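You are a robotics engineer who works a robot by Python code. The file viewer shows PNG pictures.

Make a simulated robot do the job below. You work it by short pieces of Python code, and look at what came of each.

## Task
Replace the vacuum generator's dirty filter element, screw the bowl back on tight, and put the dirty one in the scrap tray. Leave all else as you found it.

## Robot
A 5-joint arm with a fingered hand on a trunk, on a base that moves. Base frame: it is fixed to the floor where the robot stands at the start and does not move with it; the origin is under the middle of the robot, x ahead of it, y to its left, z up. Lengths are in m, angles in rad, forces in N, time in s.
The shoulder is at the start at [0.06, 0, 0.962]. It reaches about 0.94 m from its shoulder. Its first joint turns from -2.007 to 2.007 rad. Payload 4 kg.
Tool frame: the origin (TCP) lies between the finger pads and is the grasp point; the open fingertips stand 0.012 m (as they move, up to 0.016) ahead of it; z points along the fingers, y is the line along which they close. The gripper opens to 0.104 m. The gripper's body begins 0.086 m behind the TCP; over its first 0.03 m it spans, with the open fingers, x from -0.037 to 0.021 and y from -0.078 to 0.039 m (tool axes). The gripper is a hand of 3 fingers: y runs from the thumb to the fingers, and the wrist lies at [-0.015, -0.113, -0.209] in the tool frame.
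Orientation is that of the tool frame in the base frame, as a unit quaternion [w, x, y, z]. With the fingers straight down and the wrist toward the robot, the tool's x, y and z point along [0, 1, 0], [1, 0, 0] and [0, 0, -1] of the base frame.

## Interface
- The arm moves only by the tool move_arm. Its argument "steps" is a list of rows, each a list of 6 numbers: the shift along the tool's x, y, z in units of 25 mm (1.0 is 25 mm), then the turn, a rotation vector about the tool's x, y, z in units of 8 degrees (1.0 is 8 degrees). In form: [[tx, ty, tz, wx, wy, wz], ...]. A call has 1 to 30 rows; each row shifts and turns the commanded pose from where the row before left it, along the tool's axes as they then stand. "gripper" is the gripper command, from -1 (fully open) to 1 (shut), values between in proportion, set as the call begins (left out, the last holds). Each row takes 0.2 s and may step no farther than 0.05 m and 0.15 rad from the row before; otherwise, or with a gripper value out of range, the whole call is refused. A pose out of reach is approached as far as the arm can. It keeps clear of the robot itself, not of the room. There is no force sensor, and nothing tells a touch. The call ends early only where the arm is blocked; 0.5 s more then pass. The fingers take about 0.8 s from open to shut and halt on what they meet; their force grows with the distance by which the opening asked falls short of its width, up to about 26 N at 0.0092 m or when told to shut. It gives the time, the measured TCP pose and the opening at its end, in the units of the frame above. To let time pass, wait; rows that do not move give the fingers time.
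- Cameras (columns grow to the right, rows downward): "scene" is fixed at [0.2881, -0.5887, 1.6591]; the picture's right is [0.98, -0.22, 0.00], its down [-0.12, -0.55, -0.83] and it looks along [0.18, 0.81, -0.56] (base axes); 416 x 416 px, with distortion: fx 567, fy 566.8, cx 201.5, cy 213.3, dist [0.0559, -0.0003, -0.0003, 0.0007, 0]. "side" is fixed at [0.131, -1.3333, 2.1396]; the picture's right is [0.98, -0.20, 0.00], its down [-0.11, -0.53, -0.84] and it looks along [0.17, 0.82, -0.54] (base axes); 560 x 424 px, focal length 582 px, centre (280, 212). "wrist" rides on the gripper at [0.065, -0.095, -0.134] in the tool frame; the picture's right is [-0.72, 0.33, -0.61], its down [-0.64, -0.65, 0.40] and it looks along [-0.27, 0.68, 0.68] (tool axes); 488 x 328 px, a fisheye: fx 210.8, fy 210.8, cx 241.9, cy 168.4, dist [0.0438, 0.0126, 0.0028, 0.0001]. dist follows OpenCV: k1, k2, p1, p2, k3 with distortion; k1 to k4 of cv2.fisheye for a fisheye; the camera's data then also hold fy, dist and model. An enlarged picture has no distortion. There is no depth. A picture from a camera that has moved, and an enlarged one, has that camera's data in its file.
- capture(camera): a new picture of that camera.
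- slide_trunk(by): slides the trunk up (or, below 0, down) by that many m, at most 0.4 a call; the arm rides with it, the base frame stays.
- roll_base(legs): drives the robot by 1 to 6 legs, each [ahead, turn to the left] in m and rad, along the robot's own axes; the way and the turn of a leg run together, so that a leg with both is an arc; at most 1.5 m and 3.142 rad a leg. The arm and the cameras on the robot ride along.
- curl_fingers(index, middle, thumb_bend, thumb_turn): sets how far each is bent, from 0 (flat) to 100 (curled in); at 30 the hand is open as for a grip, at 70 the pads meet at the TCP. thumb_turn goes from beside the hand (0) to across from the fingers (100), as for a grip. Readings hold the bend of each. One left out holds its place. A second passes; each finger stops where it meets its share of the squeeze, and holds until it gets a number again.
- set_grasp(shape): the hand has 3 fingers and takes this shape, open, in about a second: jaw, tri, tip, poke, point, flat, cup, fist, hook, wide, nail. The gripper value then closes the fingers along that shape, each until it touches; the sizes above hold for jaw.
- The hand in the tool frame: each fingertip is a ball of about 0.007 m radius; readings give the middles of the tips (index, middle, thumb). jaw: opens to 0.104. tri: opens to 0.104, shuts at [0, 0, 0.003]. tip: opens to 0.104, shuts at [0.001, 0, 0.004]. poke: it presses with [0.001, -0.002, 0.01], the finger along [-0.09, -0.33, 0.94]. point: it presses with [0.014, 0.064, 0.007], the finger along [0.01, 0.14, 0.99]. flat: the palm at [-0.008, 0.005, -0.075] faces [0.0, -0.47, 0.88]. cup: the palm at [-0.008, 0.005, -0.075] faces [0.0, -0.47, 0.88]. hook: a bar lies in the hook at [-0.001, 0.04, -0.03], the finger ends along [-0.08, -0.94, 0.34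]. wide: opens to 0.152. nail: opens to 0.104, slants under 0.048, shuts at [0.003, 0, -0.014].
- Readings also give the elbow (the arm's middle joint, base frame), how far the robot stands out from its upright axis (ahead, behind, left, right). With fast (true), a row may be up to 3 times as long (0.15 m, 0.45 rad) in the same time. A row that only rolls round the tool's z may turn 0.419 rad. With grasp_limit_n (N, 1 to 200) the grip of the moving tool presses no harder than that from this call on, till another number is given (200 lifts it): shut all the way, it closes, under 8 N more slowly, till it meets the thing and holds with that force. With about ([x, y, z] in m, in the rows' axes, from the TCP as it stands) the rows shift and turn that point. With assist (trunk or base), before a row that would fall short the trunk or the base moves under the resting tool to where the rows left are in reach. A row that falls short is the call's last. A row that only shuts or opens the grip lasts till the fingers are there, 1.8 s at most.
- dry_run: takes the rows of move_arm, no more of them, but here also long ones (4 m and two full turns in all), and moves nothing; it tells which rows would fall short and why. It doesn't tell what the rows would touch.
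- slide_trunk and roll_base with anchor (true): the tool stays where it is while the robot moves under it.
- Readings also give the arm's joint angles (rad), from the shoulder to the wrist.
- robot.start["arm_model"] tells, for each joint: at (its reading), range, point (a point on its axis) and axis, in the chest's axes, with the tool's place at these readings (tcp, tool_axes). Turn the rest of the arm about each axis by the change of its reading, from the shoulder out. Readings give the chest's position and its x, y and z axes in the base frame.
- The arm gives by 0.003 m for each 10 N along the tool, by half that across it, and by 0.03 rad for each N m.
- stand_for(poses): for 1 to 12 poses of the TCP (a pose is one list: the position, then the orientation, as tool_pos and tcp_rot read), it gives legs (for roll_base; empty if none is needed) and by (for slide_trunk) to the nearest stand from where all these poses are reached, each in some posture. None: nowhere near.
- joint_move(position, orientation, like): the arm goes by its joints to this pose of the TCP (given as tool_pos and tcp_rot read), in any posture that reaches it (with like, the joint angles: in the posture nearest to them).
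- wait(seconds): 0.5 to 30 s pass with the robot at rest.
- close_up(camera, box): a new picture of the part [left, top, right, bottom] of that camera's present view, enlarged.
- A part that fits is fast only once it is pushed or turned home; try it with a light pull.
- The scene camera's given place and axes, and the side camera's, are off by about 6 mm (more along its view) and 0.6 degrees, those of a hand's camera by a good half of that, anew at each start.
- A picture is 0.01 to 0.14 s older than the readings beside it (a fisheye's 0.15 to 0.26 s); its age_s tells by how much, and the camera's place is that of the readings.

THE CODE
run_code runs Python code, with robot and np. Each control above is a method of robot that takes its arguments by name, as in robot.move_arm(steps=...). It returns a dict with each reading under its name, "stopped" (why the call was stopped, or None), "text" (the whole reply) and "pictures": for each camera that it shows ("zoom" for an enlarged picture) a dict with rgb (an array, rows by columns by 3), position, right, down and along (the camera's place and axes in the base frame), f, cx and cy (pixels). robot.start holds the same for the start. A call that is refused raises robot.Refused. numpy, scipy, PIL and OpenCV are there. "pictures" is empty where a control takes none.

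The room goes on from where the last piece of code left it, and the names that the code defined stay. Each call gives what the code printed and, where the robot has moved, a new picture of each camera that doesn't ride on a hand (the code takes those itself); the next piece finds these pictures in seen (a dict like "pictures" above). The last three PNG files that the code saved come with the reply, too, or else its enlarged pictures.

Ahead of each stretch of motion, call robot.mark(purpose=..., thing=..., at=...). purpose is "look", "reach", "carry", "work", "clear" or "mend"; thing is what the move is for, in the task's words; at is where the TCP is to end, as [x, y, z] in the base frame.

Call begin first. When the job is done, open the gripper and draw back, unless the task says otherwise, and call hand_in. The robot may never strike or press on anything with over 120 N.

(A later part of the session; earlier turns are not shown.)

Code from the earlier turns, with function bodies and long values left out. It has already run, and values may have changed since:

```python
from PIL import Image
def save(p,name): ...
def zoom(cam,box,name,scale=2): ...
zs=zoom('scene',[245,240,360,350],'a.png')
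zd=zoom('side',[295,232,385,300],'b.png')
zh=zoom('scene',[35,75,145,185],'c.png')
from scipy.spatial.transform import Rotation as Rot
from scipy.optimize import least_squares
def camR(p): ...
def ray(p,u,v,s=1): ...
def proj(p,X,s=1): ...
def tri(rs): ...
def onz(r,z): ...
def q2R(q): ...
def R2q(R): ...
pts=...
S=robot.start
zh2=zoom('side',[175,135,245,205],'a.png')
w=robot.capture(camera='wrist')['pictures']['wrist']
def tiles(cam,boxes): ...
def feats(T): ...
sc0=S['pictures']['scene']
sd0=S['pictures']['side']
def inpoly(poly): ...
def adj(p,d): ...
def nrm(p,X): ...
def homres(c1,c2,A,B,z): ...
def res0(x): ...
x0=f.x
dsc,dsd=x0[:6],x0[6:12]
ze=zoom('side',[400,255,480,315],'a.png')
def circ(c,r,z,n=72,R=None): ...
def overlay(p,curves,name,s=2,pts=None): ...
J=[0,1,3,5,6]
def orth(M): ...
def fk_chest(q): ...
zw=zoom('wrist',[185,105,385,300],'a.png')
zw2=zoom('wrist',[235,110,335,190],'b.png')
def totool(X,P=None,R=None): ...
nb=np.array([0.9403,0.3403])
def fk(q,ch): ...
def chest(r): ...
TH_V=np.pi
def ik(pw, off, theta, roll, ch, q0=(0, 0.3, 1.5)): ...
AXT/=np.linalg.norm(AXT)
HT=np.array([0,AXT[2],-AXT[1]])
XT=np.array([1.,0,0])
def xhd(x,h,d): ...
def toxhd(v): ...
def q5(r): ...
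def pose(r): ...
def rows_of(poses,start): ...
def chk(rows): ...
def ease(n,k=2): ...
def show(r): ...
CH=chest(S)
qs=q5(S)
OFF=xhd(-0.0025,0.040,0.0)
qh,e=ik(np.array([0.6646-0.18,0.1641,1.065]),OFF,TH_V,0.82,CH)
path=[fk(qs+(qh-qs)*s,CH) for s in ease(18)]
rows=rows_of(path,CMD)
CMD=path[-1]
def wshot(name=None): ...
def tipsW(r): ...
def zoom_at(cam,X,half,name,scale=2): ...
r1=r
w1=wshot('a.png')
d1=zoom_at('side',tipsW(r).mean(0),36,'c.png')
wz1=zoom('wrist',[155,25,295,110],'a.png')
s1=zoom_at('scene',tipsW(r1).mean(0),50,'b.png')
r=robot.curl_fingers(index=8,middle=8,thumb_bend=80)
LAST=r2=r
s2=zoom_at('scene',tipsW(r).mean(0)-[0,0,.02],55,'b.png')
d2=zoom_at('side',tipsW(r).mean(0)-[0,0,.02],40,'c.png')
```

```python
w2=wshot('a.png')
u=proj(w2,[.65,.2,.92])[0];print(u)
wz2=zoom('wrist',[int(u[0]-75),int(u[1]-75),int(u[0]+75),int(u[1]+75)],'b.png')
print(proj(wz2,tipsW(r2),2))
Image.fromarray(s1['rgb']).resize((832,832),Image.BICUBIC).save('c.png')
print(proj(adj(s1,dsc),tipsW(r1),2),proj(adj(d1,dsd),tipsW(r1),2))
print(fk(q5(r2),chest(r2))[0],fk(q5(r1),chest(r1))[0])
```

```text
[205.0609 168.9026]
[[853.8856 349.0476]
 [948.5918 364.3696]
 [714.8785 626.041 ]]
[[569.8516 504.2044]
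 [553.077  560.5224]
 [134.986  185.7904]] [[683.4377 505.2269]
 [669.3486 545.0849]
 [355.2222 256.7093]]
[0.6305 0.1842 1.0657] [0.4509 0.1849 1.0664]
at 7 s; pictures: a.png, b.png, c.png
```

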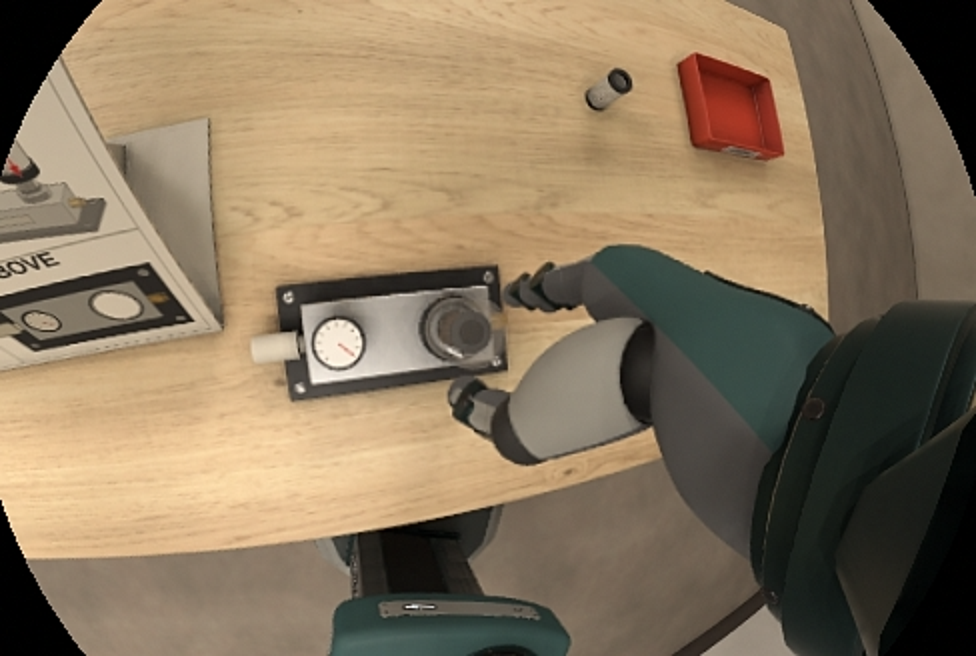

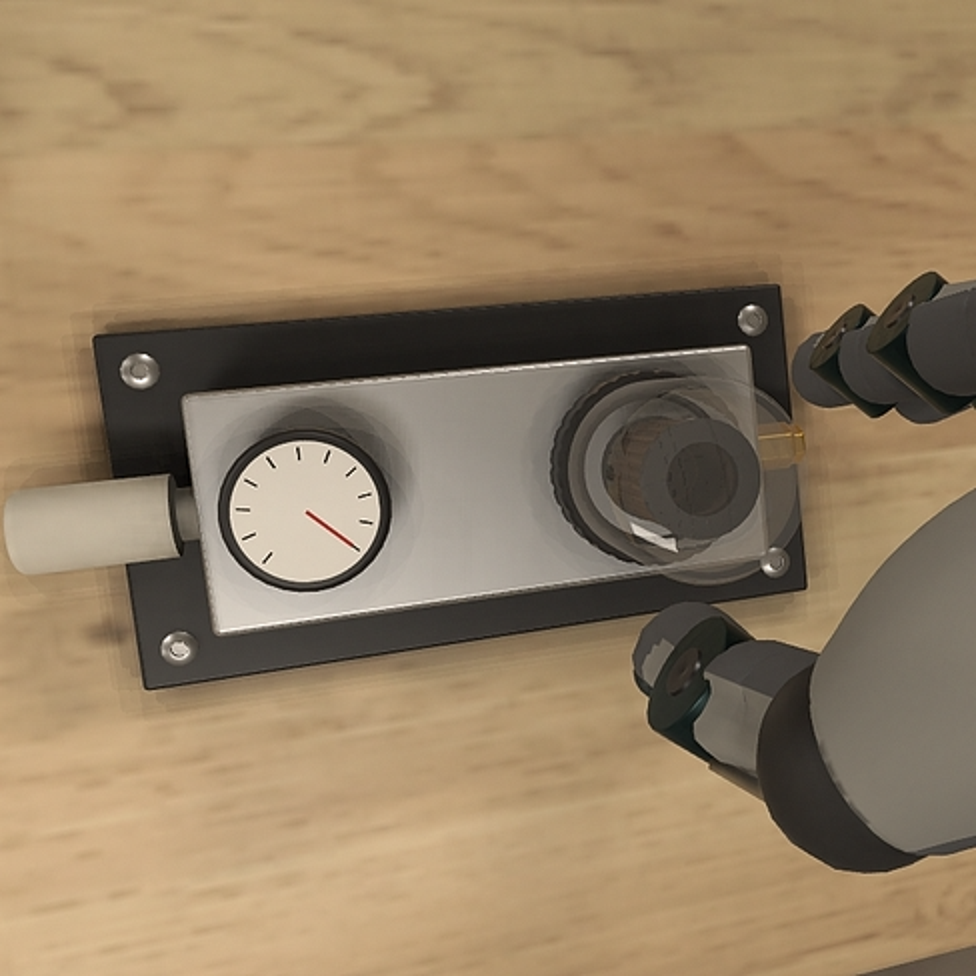

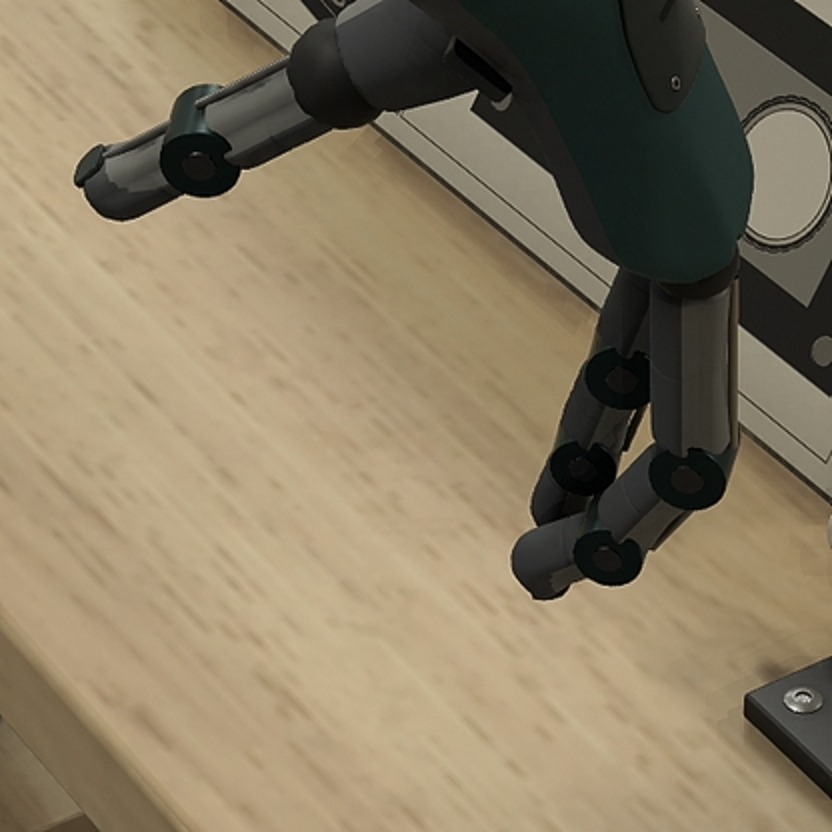

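```python
u=proj(w2,[.95,.06,.89])[0]
wze=zoom('wrist',[int(u[0]-40),int(u[1]-40),int(u[0]+40),int(u[1]+40)],'a.png')
def adjw(p,r,dw,dp=None):
    # dw: mount error in tool frame; dp: optional pose error (world)
    P,R=pose(r);d=np.r_[R@dw[:3],R@dw[3:]]
    if dp is not None: d=d+dp
    return adj(p,d)
# views: name -> (picture, kind, reading)
VIEWS={'zs':(zs,'sc',None),'zd':(zd,'sd',None),'wz1':(wz1,'w',r1),'wz2':(wz2,'w',r2)}
OBS={k:{'zs':a,'zd':b} for k,(a,b) in pts.items()}
for k,u in dict(scrFL=(212,702),scrFR=(789,695),scrBL=(175,409),topFL=(268,621),topFR=(800,622),topBL=(237,371),gauge=(366,460),eltop=(772,388)).items(): OBS.setdefault(k,{})['wz1']=u
for k,u in dict(scrFL=(177,648),scrFR=(774,562),scrBL=(139,371),scrBR=(753,319),topFL=(217,635),topBL=(183,396),topBR=(750,347),gauge=(307,512),eltop=(703,479)).items(): OBS.setdefault(k,{})['wz2']=u
TIPS=[(zh,'sc',S,{0:(412,571),1:(466,577),2:(305,762)}),(zh2,'sd',S,{0:(574,566),1:(628,572),2:(496,756)}),
 (s1,'sc',r1,{1:(543,563),2:(117,187)}),(d1,'sd',r1,{1:(661,547),2:(337,258)}),
 (s2,'sc',r2,{0:(484,385),1:(530,472),2:(265,218)}),(d2,'sd',r2,{0:(610,402),1:(641,466),2:(440,273)}),
 (zw2,'w',S,{0:(135,612),1:(235,708)}),(zw,'w',S,{2:(108,735)}),(wz2,'w',r2,{0:(838,367),2:(690,652)})]
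def bundle(verbose=True):
    names=list(OBS);wr=[]
    for k,(p,kind,r) in VIEWS.items():
        if kind=='w' and not any(r is a for a in wr): wr.append(r)
    nw=len(wr)
    def cam(x,p,kind,r,usep=True):
        if kind=='sc':return adj(p,x[:6])
        if kind=='sd':return adj(p,x[6:12])
        dp=None
        if usep:
            i=[j for j,a in enumerate(wr) if a is r][0];dp=x[20+6*i:26+6*i]
        return adjw(p,r,x[14:20],dp)
    o=20+6*nw
    def res(x):
        r=[res0(x[:14])[:-24]*0.5,res0(x[:14])[-12:]]
        cams={k:cam(x,*v) for k,v in VIEWS.items()}
        for i,k in enumerate(names):
            for vn,u in OBS[k].items(): r.append((proj(cams[vn],x[o+3*i:o+3*i+3],2)[0]-u)/1.5)
        for p,kind,rd,dd in TIPS:
            c=cam(x,p,kind,rd,False);T=tipsW(rd)
            for i,u in dd.items():
                sig=(0.001 if kind!='w' else 0.0007)*2*p['f']/np.linalg.norm(T[i]-c['position'])
                r.append((proj(c,T[i],2)[0]-u)/sig)
        r.append(x[14:17]/0.003);r.append(x[17:20]/0.004)
        for i in range(nw): r.append(x[20+6*i:23+6*i]/0.0006);r.append(x[23+6*i:26+6*i]/0.002)
        return np.concatenate(r)
    xi=np.r_[x0,np.zeros(6+6*nw)]
    X0=[tri([ray(cam(xi,*VIEWS[vn]),*u,2) for vn,u in OBS[k].items()])[0] for k in names]
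    f=least_squares(res,np.r_[xi,np.ravel(X0)],loss='soft_l1',x_scale=0.01);x=f.x
    sd=np.sqrt(np.diag(np.linalg.inv(f.jac.T@f.jac)))
    PT={k:x[o+3*i:o+3*i+3] for i,k in enumerate(names)}
    if verbose:
        print('scene',x[:6],'side',x[6:12],'bench',x[12:14],'\nwrist',x[14:20],'\n',x[20:o].reshape(-1,6))
        for i,k in enumerate(names):print(k,PT[k],sd[o+3*i:o+3*i+3])
        n=sum(len(v) for v in OBS.values())*2+sum(len(t[3]) for t in TIPS)*2+6+6*nw
        print(f.fun[-n:].round(1))
    return x,PT
xb,PT=bundle()
```

```text
scene [ 0.0055  0.0047 -0.0006 -0.0036  0.0079  0.012 ] side [ 0.0046 -0.0028  0.0014  0.0052 -0.0023 -0.0003] bench [0.8588 0.8587] 
wrist [ 0.0022 -0.0011 -0.004  -0.0004 -0.0001 -0.0005] 
 [[-0.0002  0.0003  0.0002  0.0024  0.0007 -0.0007]
 [ 0.0003 -0.0003  0.     -0.0019 -0.0011  0.002 ]]
scrFL [0.586  0.2755 0.8674] [0.0006 0.0013 0.0012]
scrFR [0.6486 0.1092 0.8669] [0.0007 0.001  0.0011]
scrBR [0.7218 0.1363 0.8672] [0.0008 0.0011 0.0012]
topFR [0.652  0.1259 0.9064] [0.0006 0.001  0.0011]
topBR [0.708  0.1465 0.9062] [0.0007 0.001  0.0011]
topFL [0.5997 0.2639 0.9066] [0.0006 0.0011 0.0011]
gauge [0.6368 0.2502 0.9275] [0.0006 0.001  0.001 ]
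eltop [0.6679 0.1684 0.9688] [0.0006 0.0009 0.0008]
plFR [0.6425 0.0943 0.8603] [0.0014 0.0031 0.0032]
scrBL [0.6589 0.3026 0.8673] [0.0009 0.0013 0.0018]
topBL [0.6562 0.2854 0.9045] [0.0008 0.0012 0.0014]
[ 0.1  0.   0.4  0.  -0.8  0.1  0.4  0.3  0.2  0.2 -0.1 -0.3 -0.1  0.4  0.1 -0.3 -0.2  0.1 -0.  -0.   0.1 -0.2  0.8 -0.8 -0.4  0.6 -0.1  0.4 -0.2
 -0.7 -0.2  0.8  0.3 -0.3  0.1 -0.3 -0.5  0.5 -0.1 -0.5  0.2  0.1  0.3  0.2  0.2 -0.2  0.2  0.1 -0.5  0.3 -0.2 -0.3 -0.3  0.7  0.6 -0.2 -0.4 -0.3
 -0.4  0.3  0.4 -0.3  0.2  0.  -0.2 -0.  -0.4 -0.1  0.4  0.1 -0.6  0.9  0.1  0.4 -0.3 -1.5 -0.6  0.4 -0.1  0.1 -0.5 -2.   0.5 -0.1  2.1 -0.1  0.6
 -0.4  3.5 -0.3  0.   0.3  0.9  0.2 -0.2 -0.2 -0.6  0.3 -0.1  0.3 -0.4 -0.3 -1.7  3.4 -0.3  3.7 -1.3 -0.5  2.9 -0.6  4.6 -2.7  0.7 -0.4 -1.3 -0.1
 -0.  -0.1 -0.3  0.5  0.3  1.2  0.3 -0.3  0.4 -0.4  0.1 -1.  -0.5  1. ]
at 7 s; pictures: a.png
```

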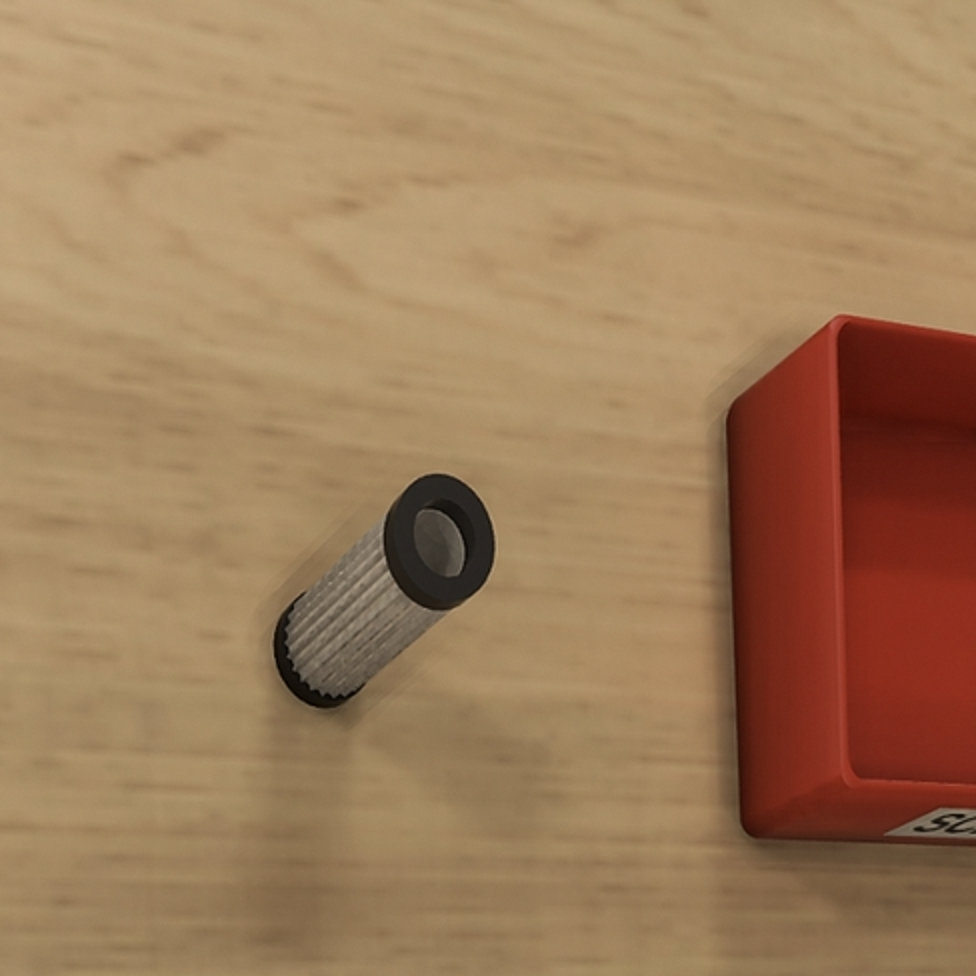

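```python
def camx(x,p,kind,r):
    return adj(p,x[:6]) if kind=='sc' else adj(p,x[6:12]) if kind=='sd' else adjw(p,r,x[14:20])
for p,kind,rd,dd in TIPS:
    c=camx(xb,p,kind,rd);T=tipsW(rd)
    print(kind,rd['time'],{i:((proj(c,T[i],2)[0]-u)/(2*p['f'])*np.linalg.norm(T[i]-c['position'])*1000).round(1).tolist() for i,u in dd.items()})
def ballcurve(c,X,rad=0.007):
    v=X-c['position'];v/=np.linalg.norm(v);a=np.cross(v,[0.1,0.2,1]);a/=np.linalg.norm(a);b=np.cross(v,a);t=np.linspace(0,2*np.pi,30)
    return X+rad*(np.outer(np.cos(t),a)+np.outer(np.sin(t),b))
c=camx(xb,s2,'sc',r2);overlay(c,[ballcurve(c,X) for X in tipsW(r2)],'a.png')
c=camx(xb,wz2,'w',r2);overlay(c,[ballcurve(c,X) for X in tipsW(r2)],'b.png')
c=camx(xb,s1,'sc',r1);overlay(c,[ballcurve(c,X) for X in tipsW(r1)],'c.png')
for w_,r_ in ((w1,r1),(w2,r2),(w,S)):
    P,R=pose(r_);print(R.T@(w_['position']-P),camR(w_)@R)
```

```text
sc 0.0 {0: [-0.6, 0.9], 1: [0.1, 0.4], 2: [-0.3, -1.5]}
sd 0.0 {0: [-0.6, 0.4], 1: [-0.1, 0.1], 2: [-0.5, -2.0]}
sc 4.1 {1: [0.5, -0.1], 2: [2.1, -0.1]}
sd 4.1 {1: [0.6, -0.4], 2: [3.5, -0.3]}
sc 7.1 {0: [0.0, 0.3], 1: [0.9, 0.2], 2: [-0.2, -0.2]}
sd 7.1 {0: [-0.6, 0.3], 1: [-0.1, 0.3], 2: [-0.4, -0.3]}
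w 0.0 {0: [-1.2, 2.4], 1: [-0.2, 2.6]}
w 0.0 {2: [-0.9, -0.3]}
w 7.1 {0: [2.0, -0.4], 2: [3.2, -1.9]}
[ 0.0652 -0.0963 -0.1343] [[-0.7177  0.3274 -0.6146]
 [-0.6426 -0.6518  0.4031]
 [-0.2686  0.6842  0.6781]]
[ 0.0658 -0.0964 -0.1328] [[-0.7197  0.3274 -0.6123]
 [-0.6405 -0.6533  0.4035]
 [-0.268   0.6827  0.6798]]
[ 0.065  -0.0951 -0.1351] [[-0.7184  0.3289 -0.613 ]
 [-0.6424 -0.6518  0.4031]
 [-0.2668  0.6834  0.6796]]
at 7 s; pictures: a.png, b.png, c.png
```

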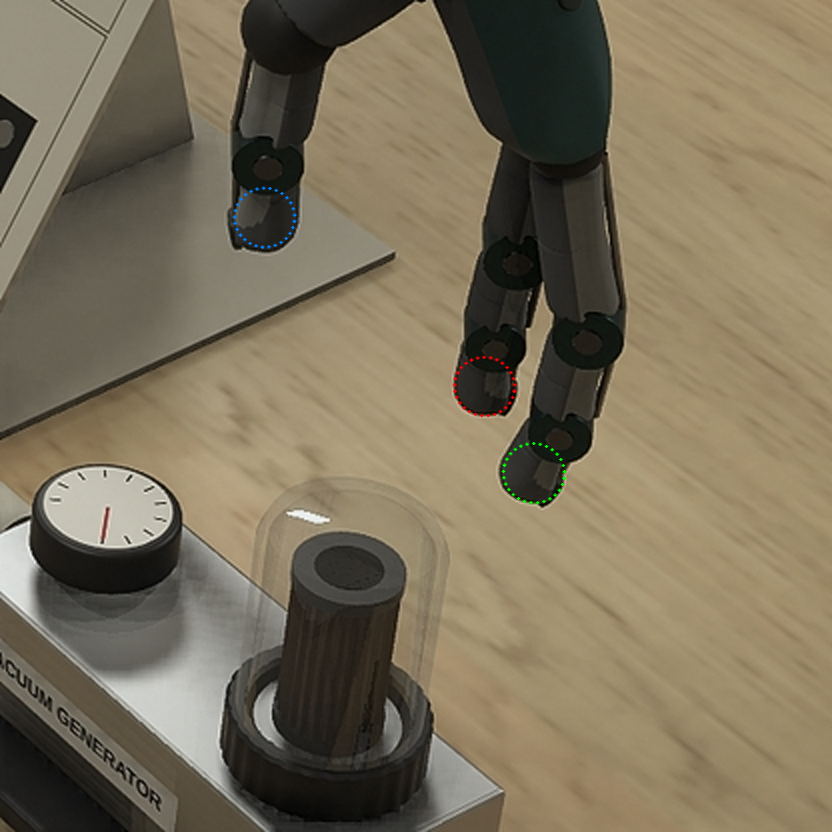

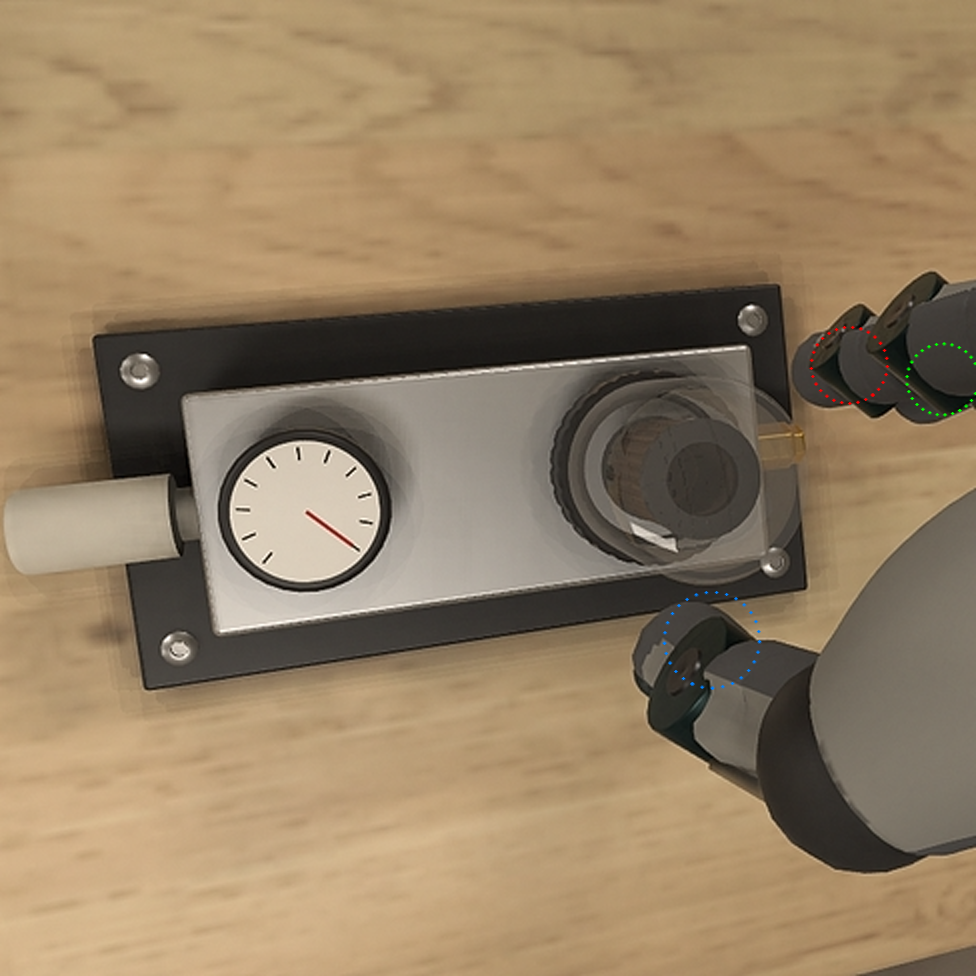

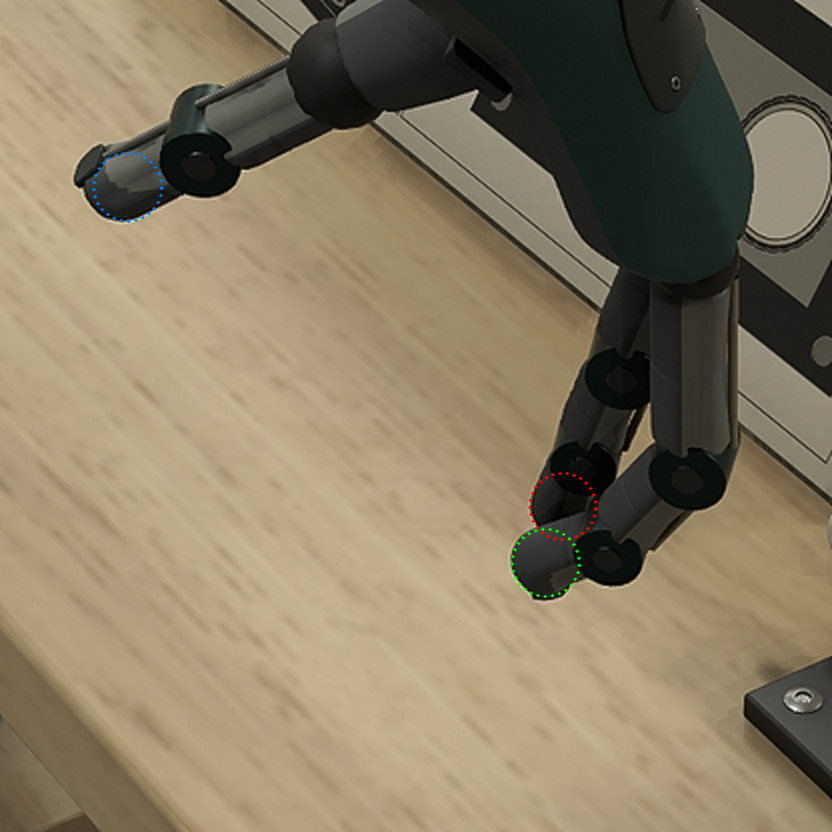

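```python
MP=[];MR=[]
for w_,r_ in ((w1,r1),(w2,r2),(w,S)):
    P,R=pose(r_);MP.append(R.T@(w_['position']-P));MR.append(camR(w_)@R)
MP=np.array([0.065,-0.0953,-0.134]);MR=orth(np.mean(MR,0))
def rd_from_wrist(wfull,r):
    R=orth(camR(wfull)).T@MR;P=wfull['position']-R@MP
    q=dict(r);q['tool_pos']=list(P);q['tcp_rot']=R2q(R);return q
Sw=rd_from_wrist(w,S);r1w=rd_from_wrist(w1,r1);r2w=rd_from_wrist(w2,r2)
print(np.array(r2w['tool_pos']),r2['tool_pos'],np.array(r1w['tool_pos']),r1['tool_pos'])
TIPS[6:]=[(zw2,'w',Sw,{0:(135,612),1:(235,708)}),(zw,'w',Sw,{2:(110,728)}),(wz2,'w',r2w,{0:(834,367),2:(688,652)})]
VIEWS['ze']=(ze,'sd',None);VIEWS['wze']=(wze,'w',r2)
OBS['newtop']={'ze':(464,270),'wze':(443,537)}
xb,PT=bundle()
for p,kind,rd,dd in TIPS:
    c=camx(xb,p,kind,rd);T=tipsW(rd)
    print(kind,rd['time'],{i:((proj(c,T[i],2)[0]-u)/(2*p['f'])*np.linalg.norm(T[i]-c['position'])*1000).round(1).tolist() for i,u in dd.items()})
```

```text
[0.6299 0.1866 1.0655] [0.6311, 0.185, 1.0658] [0.4512 0.1851 1.0665] [0.4515, 0.1849, 1.0657]
scene [ 0.0058  0.0046 -0.0006 -0.0036  0.0083  0.0122] side [ 0.0054 -0.0024  0.0012  0.0053 -0.0019 -0.0002] bench [0.8592 0.8592] 
wrist [ 0.0016 -0.0019 -0.0042 -0.0015  0.0001 -0.0004] 
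 [[-0.0002  0.0003  0.0001  0.0025  0.0007 -0.0008]
 [ 0.0003 -0.0002  0.0001 -0.0021 -0.0017  0.0021]]
scrFL [0.5858 0.2751 0.8677] [0.0006 0.0013 0.0012]
scrFR [0.6484 0.1087 0.8674] [0.0007 0.001  0.0011]
scrBR [0.7215 0.1358 0.8676] [0.0008 0.0011 0.0012]
topFR [0.6517 0.1254 0.9069] [0.0006 0.001  0.001 ]
topBR [0.7077 0.146  0.9066] [0.0007 0.001  0.0011]
topFL [0.5994 0.2635 0.9069] [0.0006 0.0011 0.001 ]
gauge [0.6365 0.2498 0.9278] [0.0006 0.001  0.0009]
eltop [0.6676 0.1679 0.9692] [0.0006 0.0008 0.0008]
plFR [0.6423 0.0938 0.8608] [0.0014 0.0031 0.0032]
scrBL [0.6588 0.3023 0.8677] [0.0009 0.0013 0.0018]
topBL [0.656  0.2851 0.9049] [0.0008 0.0011 0.0014]
newtop [0.9538 0.0649 0.9075] [0.0012 0.0013 0.0013]
[ 0.1  0.   0.3  0.  -0.7  0.   0.4  0.4  0.3  0.2 -0.1 -0.3 -0.2  0.4  0.  -0.1 -0.   0.1  0.1 -0.1 -0.1  0.1  0.8 -0.8 -0.4  0.6 -0.1  0.4 -0.1
 -0.7 -0.   0.7  0.1 -0.1 -0.  -0.3 -0.6  0.5 -0.  -0.5  0.2  0.   0.2  0.2  0.2 -0.2  0.2  0.1 -0.4  0.2 -0.3 -0.4 -0.3  0.6  0.6 -0.1 -0.2 -0.4
 -0.4  0.3  0.4 -0.3  0.2  0.  -0.2 -0.  -0.4 -0.1  0.4  0.1 -0.2  0.2  0.1 -0.2 -0.6  0.9  0.2  0.5 -0.3 -1.4 -0.6  0.4 -0.1  0.1 -0.6 -1.9  0.5
 -0.1  2.1 -0.1  0.6 -0.4  3.4 -0.3  0.   0.2  0.8  0.1 -0.2 -0.3 -0.5  0.2  0.   0.2 -0.3 -0.4 -1.4  1.6  0.   1.8 -1.2 -0.5  0.8 -0.2  2.  -2.5
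  0.5 -0.6 -1.4 -0.4  0.  -0.1 -0.3  0.4  0.2  1.3  0.3 -0.4  0.4 -0.4  0.2 -1.1 -0.8  1.1]
sc 0.0 {0: [-0.6, 0.9], 1: [0.2, 0.5], 2: [-0.3, -1.4]}
sd 0.0 {0: [-0.6, 0.4], 1: [-0.1, 0.1], 2: [-0.6, -1.9]}
sc 4.1 {1: [0.5, -0.1], 2: [2.1, -0.1]}
sd 4.1 {1: [0.6, -0.4], 2: [3.4, -0.3]}
sc 7.1 {0: [0.0, 0.2], 1: [0.8, 0.1], 2: [-0.2, -0.3]}
sd 7.1 {0: [-0.5, 0.2], 1: [0.0, 0.2], 2: [-0.3, -0.4]}
w 0.0 {0: [-1.0, 1.1], 1: [0.0, 1.3]}
w 0.0 {2: [-0.8, -0.4]}
w 7.1 {0: [0.6, -0.1], 2: [1.4, -1.8]}
at 7 s; pictures: none, as the robot has not moved
```

```python
dsc,dsd,dwr=xb[:6],xb[6:12],xb[14:20]
C=PT['eltop'][:2].copy();ZB=0.8592;E0=PT['newtop'][:2].copy()
CH=(np.array([0.1801,-0.0004,0.9621]),Rot.from_rotvec([0,0,0.001]).as_matrix())
CMD=fk(qh,CH);QC=qh.copy();print(CMD[0])
def plan(way):
    # way: list of (pw,off,theta,roll)
    q=QC.copy();P=[];Q=[]
    for pw,off,th,ro in way:
        q,e=ik(np.array(pw,float),off,th,ro,CH,np.clip(q[:3],[-1.9,-.3,.04],[1.9,2.7,2.56]));assert e<1e-4,(pw,e);P.append(fk(q,CH));Q.append(q)
    return P,Q
def go(way,purpose,thing,**kw):
    global CMD,QC,LAST
    P,Q=plan(way);rows=rows_of(P,CMD);c=chk(rows);lim=3 if kw.get('fast') else 1
    assert c[1]<0.05*lim and c[2]<0.1495*lim,c
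    robot.mark(purpose=purpose,thing=thing,at=[float(v) for v in P[-1][0]])
    n=int(np.ceil(len(rows)/30));k=int(np.ceil(len(rows)/n))
    for i in range(0,len(rows),k):
        r=robot.move_arm(steps=rows[i:i+k],**kw);LAST=r;j=min(i+k,len(rows))-1;CMD=P[j];QC=Q[j]
        if r['stopped']: print('STOPPED',r['text']);break
    p,R=pose(r)
    print('t',r['time'],c,'err mm',((p-CMD[0])*1000).round(1),'rot',Rot.from_matrix(R@CMD[1].T).as_rotvec().round(3),'q',q5(r),'dq',(q5(r)-QC).round(3),'gap',r['finger_gap'],r['bend'])
    return r
def cur(off): return CMD[0]+CMD[1]@off
def sm(s): s=np.clip(s,0,1);return s*s*(3-2*s)
GV=xhd(0.002,0.0345,0.0);ZG=0.969
robot.mark(purpose='reach',thing='bowl',at=[0.70,0.187,ZG])
r=robot.curl_fingers(index=0,middle=13,thumb_bend=68);show(r);print(toxhd(r['fingertips']))
tp=toxhd(r['fingertips']);print('clearance',np.hypot(tp[:,0]-.002,tp[:,1]-.0345)-.0302)
p0=cur(GV);print(p0)
```

```text
[0.6303 0.184  1.0649]
{'stopped': None, 'time': 8.4, 'tool_pos': [0.6312, 0.185, 1.0658], 'tcp_rot': [-0.269, 0.806, 0.5, -0.167], 'finger_gap': 0.0909, 'bend': [4.0, 13.0, 37.0, 98.0], 'joint angles': [-0.36, 0.15, 0.0, 1.501, 0.0, 1.492, 0.817], 'chest position': [0.1799, -0.0005, 0.9621]}
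tips [[0.012, 0.0923, -0.019], [-0.0114, 0.0882, -0.0053], [0.0051, -0.0111, 0.0038]]
[[ 0.012   0.0851  0.0404]
 [-0.0114  0.0736  0.0488]
 [ 0.0051 -0.0112 -0.0036]]
clearance [0.0214 0.0112 0.0156]
[0.6621 0.1704 1.0649]
at 8 s; pictures: scene, side
```

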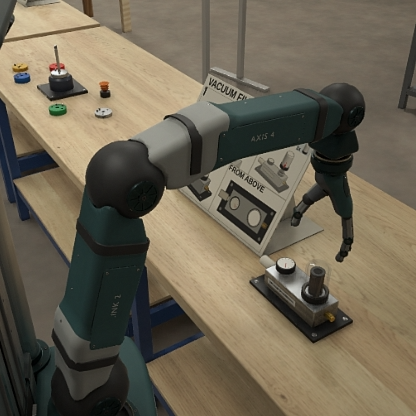

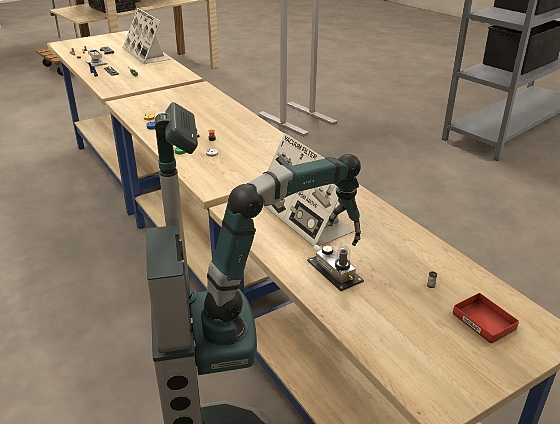

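```python
BI=np.array([0.0008,0.0008,0.0008])
tg=np.r_[C,ZG]-BI
way=[]
for s in ease(16):
    p=p0.copy();p[:2]+=(tg[:2]-p0[:2])*sm(s*3);p[2]+=(tg[2]-p0[2])*sm(s)
    way.append((p,GV,TH_V,0.82+(2.9-0.82)*s))
r=go(way,'reach','bowl')
def wzoom(X,half,name,r=None):
    wf=robot.capture(camera='wrist')['pictures']['wrist'];u=proj(wf,X)[0]
    u=np.clip(u,[half,half],[488-half,328-half])
    z=zoom('wrist',[int(u[0]-half),int(u[1]-half),int(u[0]+half),int(u[1]+half)],name)
    return z,wf
def look3(X=None,hs=45,hw=75):
    X=np.r_[C,0.955] if X is None else X
    a=zoom_at('scene',X,hs,'a.png');b=zoom_at('side',X,36,'b.png');c,wf=wzoom(X,hw,'c.png');return a,b,c,wf
s3,d3,wz3,w3=look3();r3=r
print(proj(adjw(wz3,r3,dwr),[PT[k] for k in ('eltop','gauge','scrFL','scrFR','scrBR')],2))
```

```text
t 11.9 (16, np.float64(0.010667361780173223), np.float64(0.1371442717829158)) err mm [-0.5  1.6  0.7] rot [-0.003  0.003  0.002] q [-0.414  0.209  1.698  1.237  2.901] dq [-0.005  0.002 -0.005  0.006  0.001] gap 0.1119 [0.0, 13.0, 33.0, 100.0]
[[503.9093 511.1758]
 [650.8973 867.2993]
 [732.6484 811.7242]
 [368.0256 185.8442]
 [ 59.1356 371.4255]]
at 12 s; pictures: scene, side, a.png, b.png, c.png
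```

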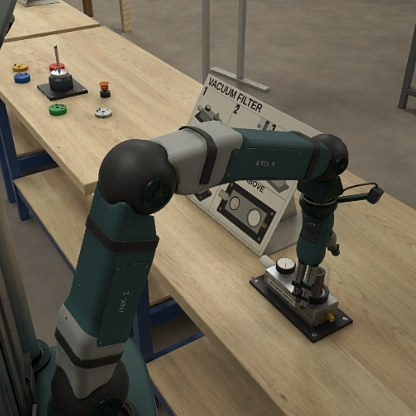

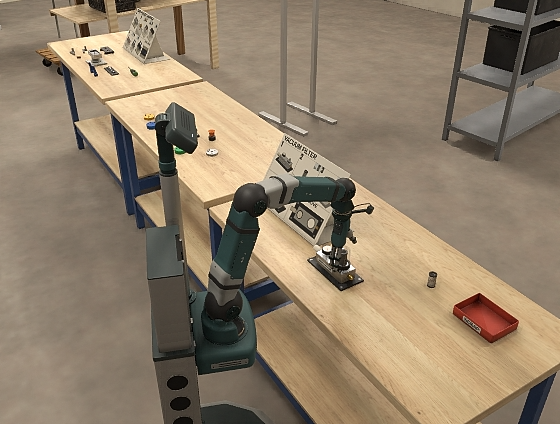

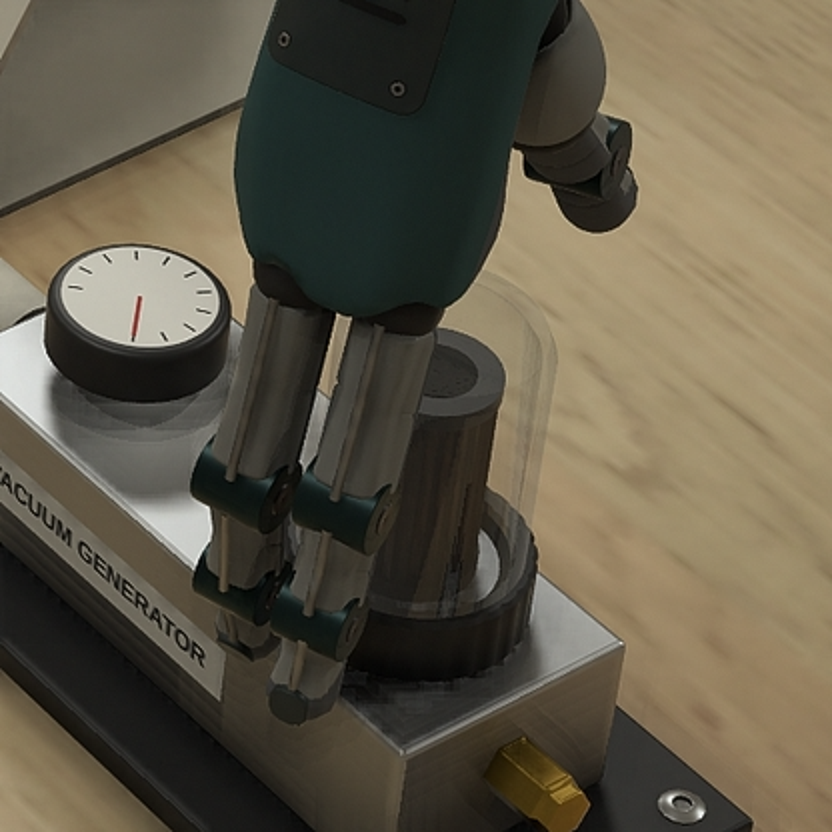

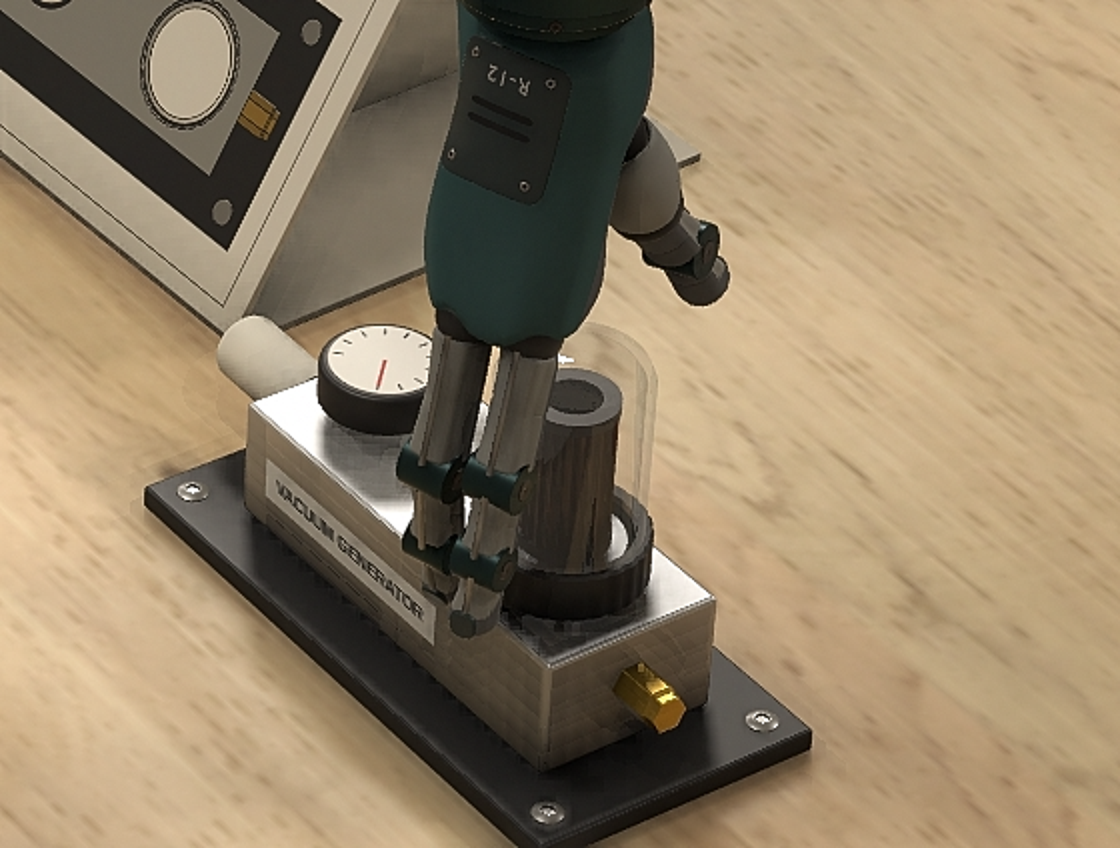

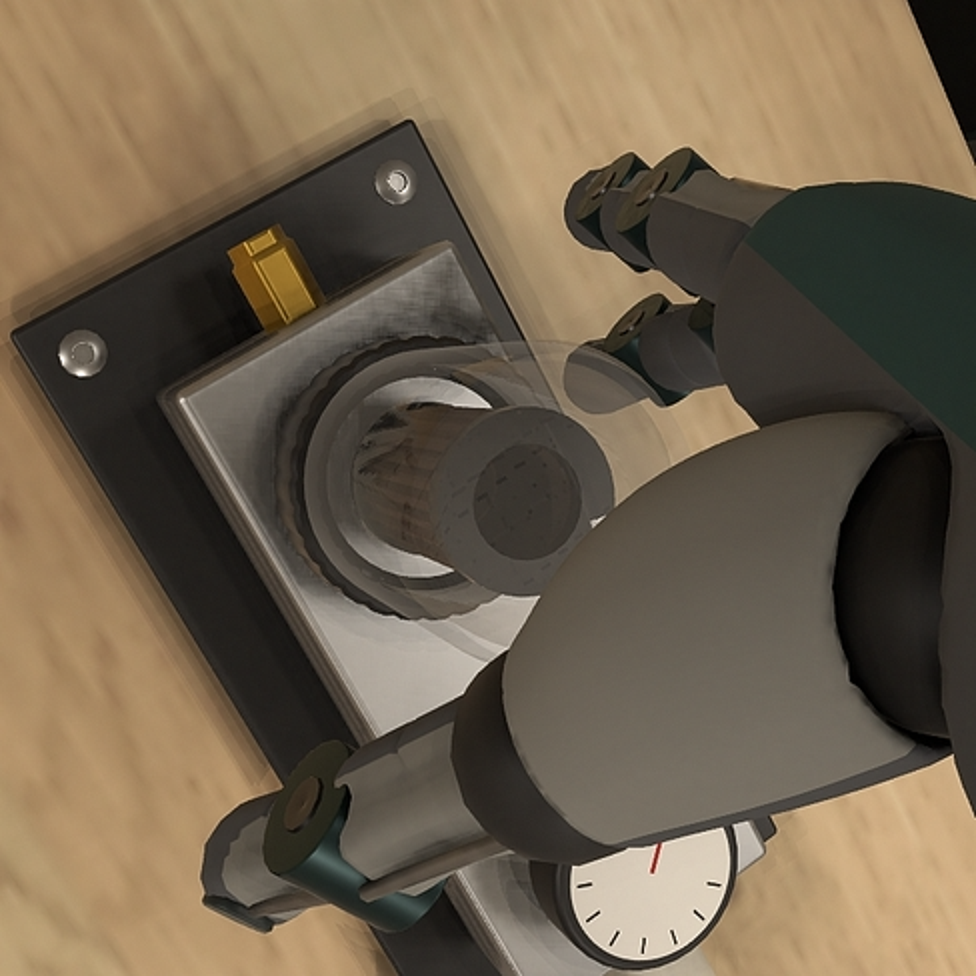

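```python
show(r3);print(toxhd(r3['fingertips']))
r3w=rd_from_wrist(w3,r3);print(r3w['tool_pos'],Rot.from_matrix(pose(r3w)[1]@pose(r3)[1].T).as_rotvec(),w3['age_s'],wz3['f'])
print(wz3['position'],w3['position'])
VIEWS['wz3']=(wz3,'w',r3)
for k,u in dict(eltop=(527,501),gauge=(652,872),scrFR=(397,182),scrBR=(83,354),topBR=(178,397),topFR=(452,241)).items(): OBS[k]['wz3']=u
xb2,PT2=bundle()
```

```text
{'stopped': None, 'time': 11.9, 'tool_pos': [0.6925, 0.1912, 0.9689], 'tcp_rot': [-0.283, 0.851, -0.42, 0.14], 'finger_gap': 0.1119, 'bend': [0.0, 13.0, 33.0, 100.0], 'joint angles': [-0.414, 0.209, 0.0, 1.698, 0.0, 1.237, 2.901], 'chest position': [0.1799, -0.0005, 0.9621]}
tips [[0.0115, 0.0973, -0.0248], [-0.0114, 0.0882, -0.0053], [0.0042, -0.0259, 0.0072]]
[[ 0.0115  0.0926  0.0388]
 [-0.0114  0.0736  0.0488]
 [ 0.0042 -0.025  -0.0098]]
[np.float64(0.6916755572824349), np.float64(0.19265630951350265), np.float64(0.969950211343811)] [ 0.0015  0.0024 -0.0016] 0.203 628.0
[0.7283 0.1384 1.1342] [0.7283 0.1384 1.1342]
scene [ 0.0058  0.0049 -0.0005 -0.0036  0.0089  0.0118] side [ 0.0055 -0.0008  0.0007  0.0052 -0.0013 -0.0006] bench [0.8602 0.8602] 
wrist [ 0.0014 -0.0024 -0.0044 -0.0003 -0.     -0.0011] 
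 [[-0.0002 -0.0001  0.0003  0.0004  0.0004 -0.0032]
 [ 0.0003 -0.0005  0.0002 -0.0053 -0.0012  0.0002]
 [ 0.0024  0.0005 -0.0001  0.0008 -0.0051  0.0305]]
scrFL [0.5851 0.2739 0.8688] [0.0005 0.0009 0.001 ]
scrFR [0.6473 0.1076 0.8687] [0.0006 0.0008 0.0009]
scrBR [0.7203 0.1343 0.869 ] [0.0007 0.0008 0.001 ]
topFR [0.6506 0.1243 0.9082] [0.0006 0.0007 0.0009]
topBR [0.7068 0.1449 0.9076] [0.0006 0.0007 0.0009]
topFL [0.5988 0.2624 0.9078] [0.0005 0.0008 0.0009]
gauge [0.636  0.2488 0.9284] [0.0005 0.0008 0.0008]
eltop [0.6667 0.1666 0.9701] [0.0005 0.0007 0.0007]
plFR [0.6414 0.0929 0.8618] [0.0014 0.003  0.0031]
scrBL [0.658  0.3009 0.8686] [0.0008 0.001  0.0017]
topBL [0.6553 0.2838 0.9057] [0.0007 0.0009 0.0014]
newtop [0.9523 0.0635 0.9086] [0.0011 0.0012 0.0013]
[ 0.1  0.   0.3  0.  -0.6  0.   0.3  0.3 -0.   0.1 -0.4 -0.5  0.   0.4 -0.1  0.  -0.7 -0.2  0.1  0.2  0.1 -0.1  0.4  0.5 -0.   0.5  0.2 -1.2 -1.1
  0.1  0.   0.6 -1.  -0.2 -0.1 -0.8 -0.1  0.6 -0.1 -0.1 -0.  -0.2 -0.1 -0.3 -0.6  0.5  0.1 -0.5  0.2 -0.   0.5  0.5  0.5  0.2 -0.3 -0.3 -0.8 -0.6
  2.8 -0.8 -0.2 -0.1 -0.3  0.8  1.2  0.2  0.4 -0.  -0.1  1.5 -0.4  0.3  0.5 -0.3  0.3  0.1 -0.3 -0.1 -0.4 -0.1  0.4  0.1 -0.1  0.1  0.  -0.1 -0.6
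  1.   0.2  0.5 -0.2 -1.3 -0.8  0.4 -0.3  0.1 -0.7 -1.8  0.7 -0.2  2.2 -0.   0.8 -0.3  3.6 -0.2  0.2  0.   1.1 -0.1 -0.  -0.4 -0.1  0.1  0.4  0.1
 -0.  -0.5 -1.4  0.9 -0.   1.1 -1.3 -1.7  0.8 -0.8  1.9 -3.3  0.5 -0.8 -1.5 -0.1 -0.  -0.3 -0.3 -0.1  0.5  0.2  0.2 -1.6  0.5 -0.9  0.4 -2.6 -0.6
  0.1  4.1  0.9 -0.1  0.4 -2.5 15.2]
at 12 s; pictures: none, as the robot has not moved
```

```python
r=robot.wait(seconds=0.5);show(r);print(toxhd(r['fingertips']));r3=r
s3,d3,wz3,w3=look3()
print(proj(adjw(wz3,r3,dwr),[PT[k] for k in ('eltop','gauge','scrFL','scrFR','scrBR')],2))
print(proj(adjw(wz3,r3,dwr),tipsW(rd_from_wrist(w3,r3)),2))
```

```text
{'stopped': None, 'time': 12.4, 'tool_pos': [0.6925, 0.191, 0.9691], 'tcp_rot': [-0.283, 0.851, -0.419, 0.139], 'finger_gap': 0.1119, 'bend': [0.0, 13.0, 33.0, 100.0], 'joint angles': [-0.414, 0.209, 0.0, 1.696, 0.0, 1.237, 2.899], 'chest position': [0.1799, -0.0005, 0.9621]}
tips [[0.0115, 0.0973, -0.0248], [-0.0114, 0.0882, -0.0053], [0.0042, -0.0259, 0.0072]]
[[ 0.0115  0.0926  0.0388]
 [-0.0114  0.0736  0.0488]
 [ 0.0042 -0.025  -0.0098]]
[[505.0425 504.9773]
 [651.0957 860.94  ]
 [732.739  805.5823]
 [369.4957 179.7065]
 [ 60.6664 364.5784]]
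[[606.2038 208.904 ]
 [603.7855 373.4516]
 [257.045  864.1222]]
at 12 s; pictures: scene, side, a.png, b.png, c.png
```

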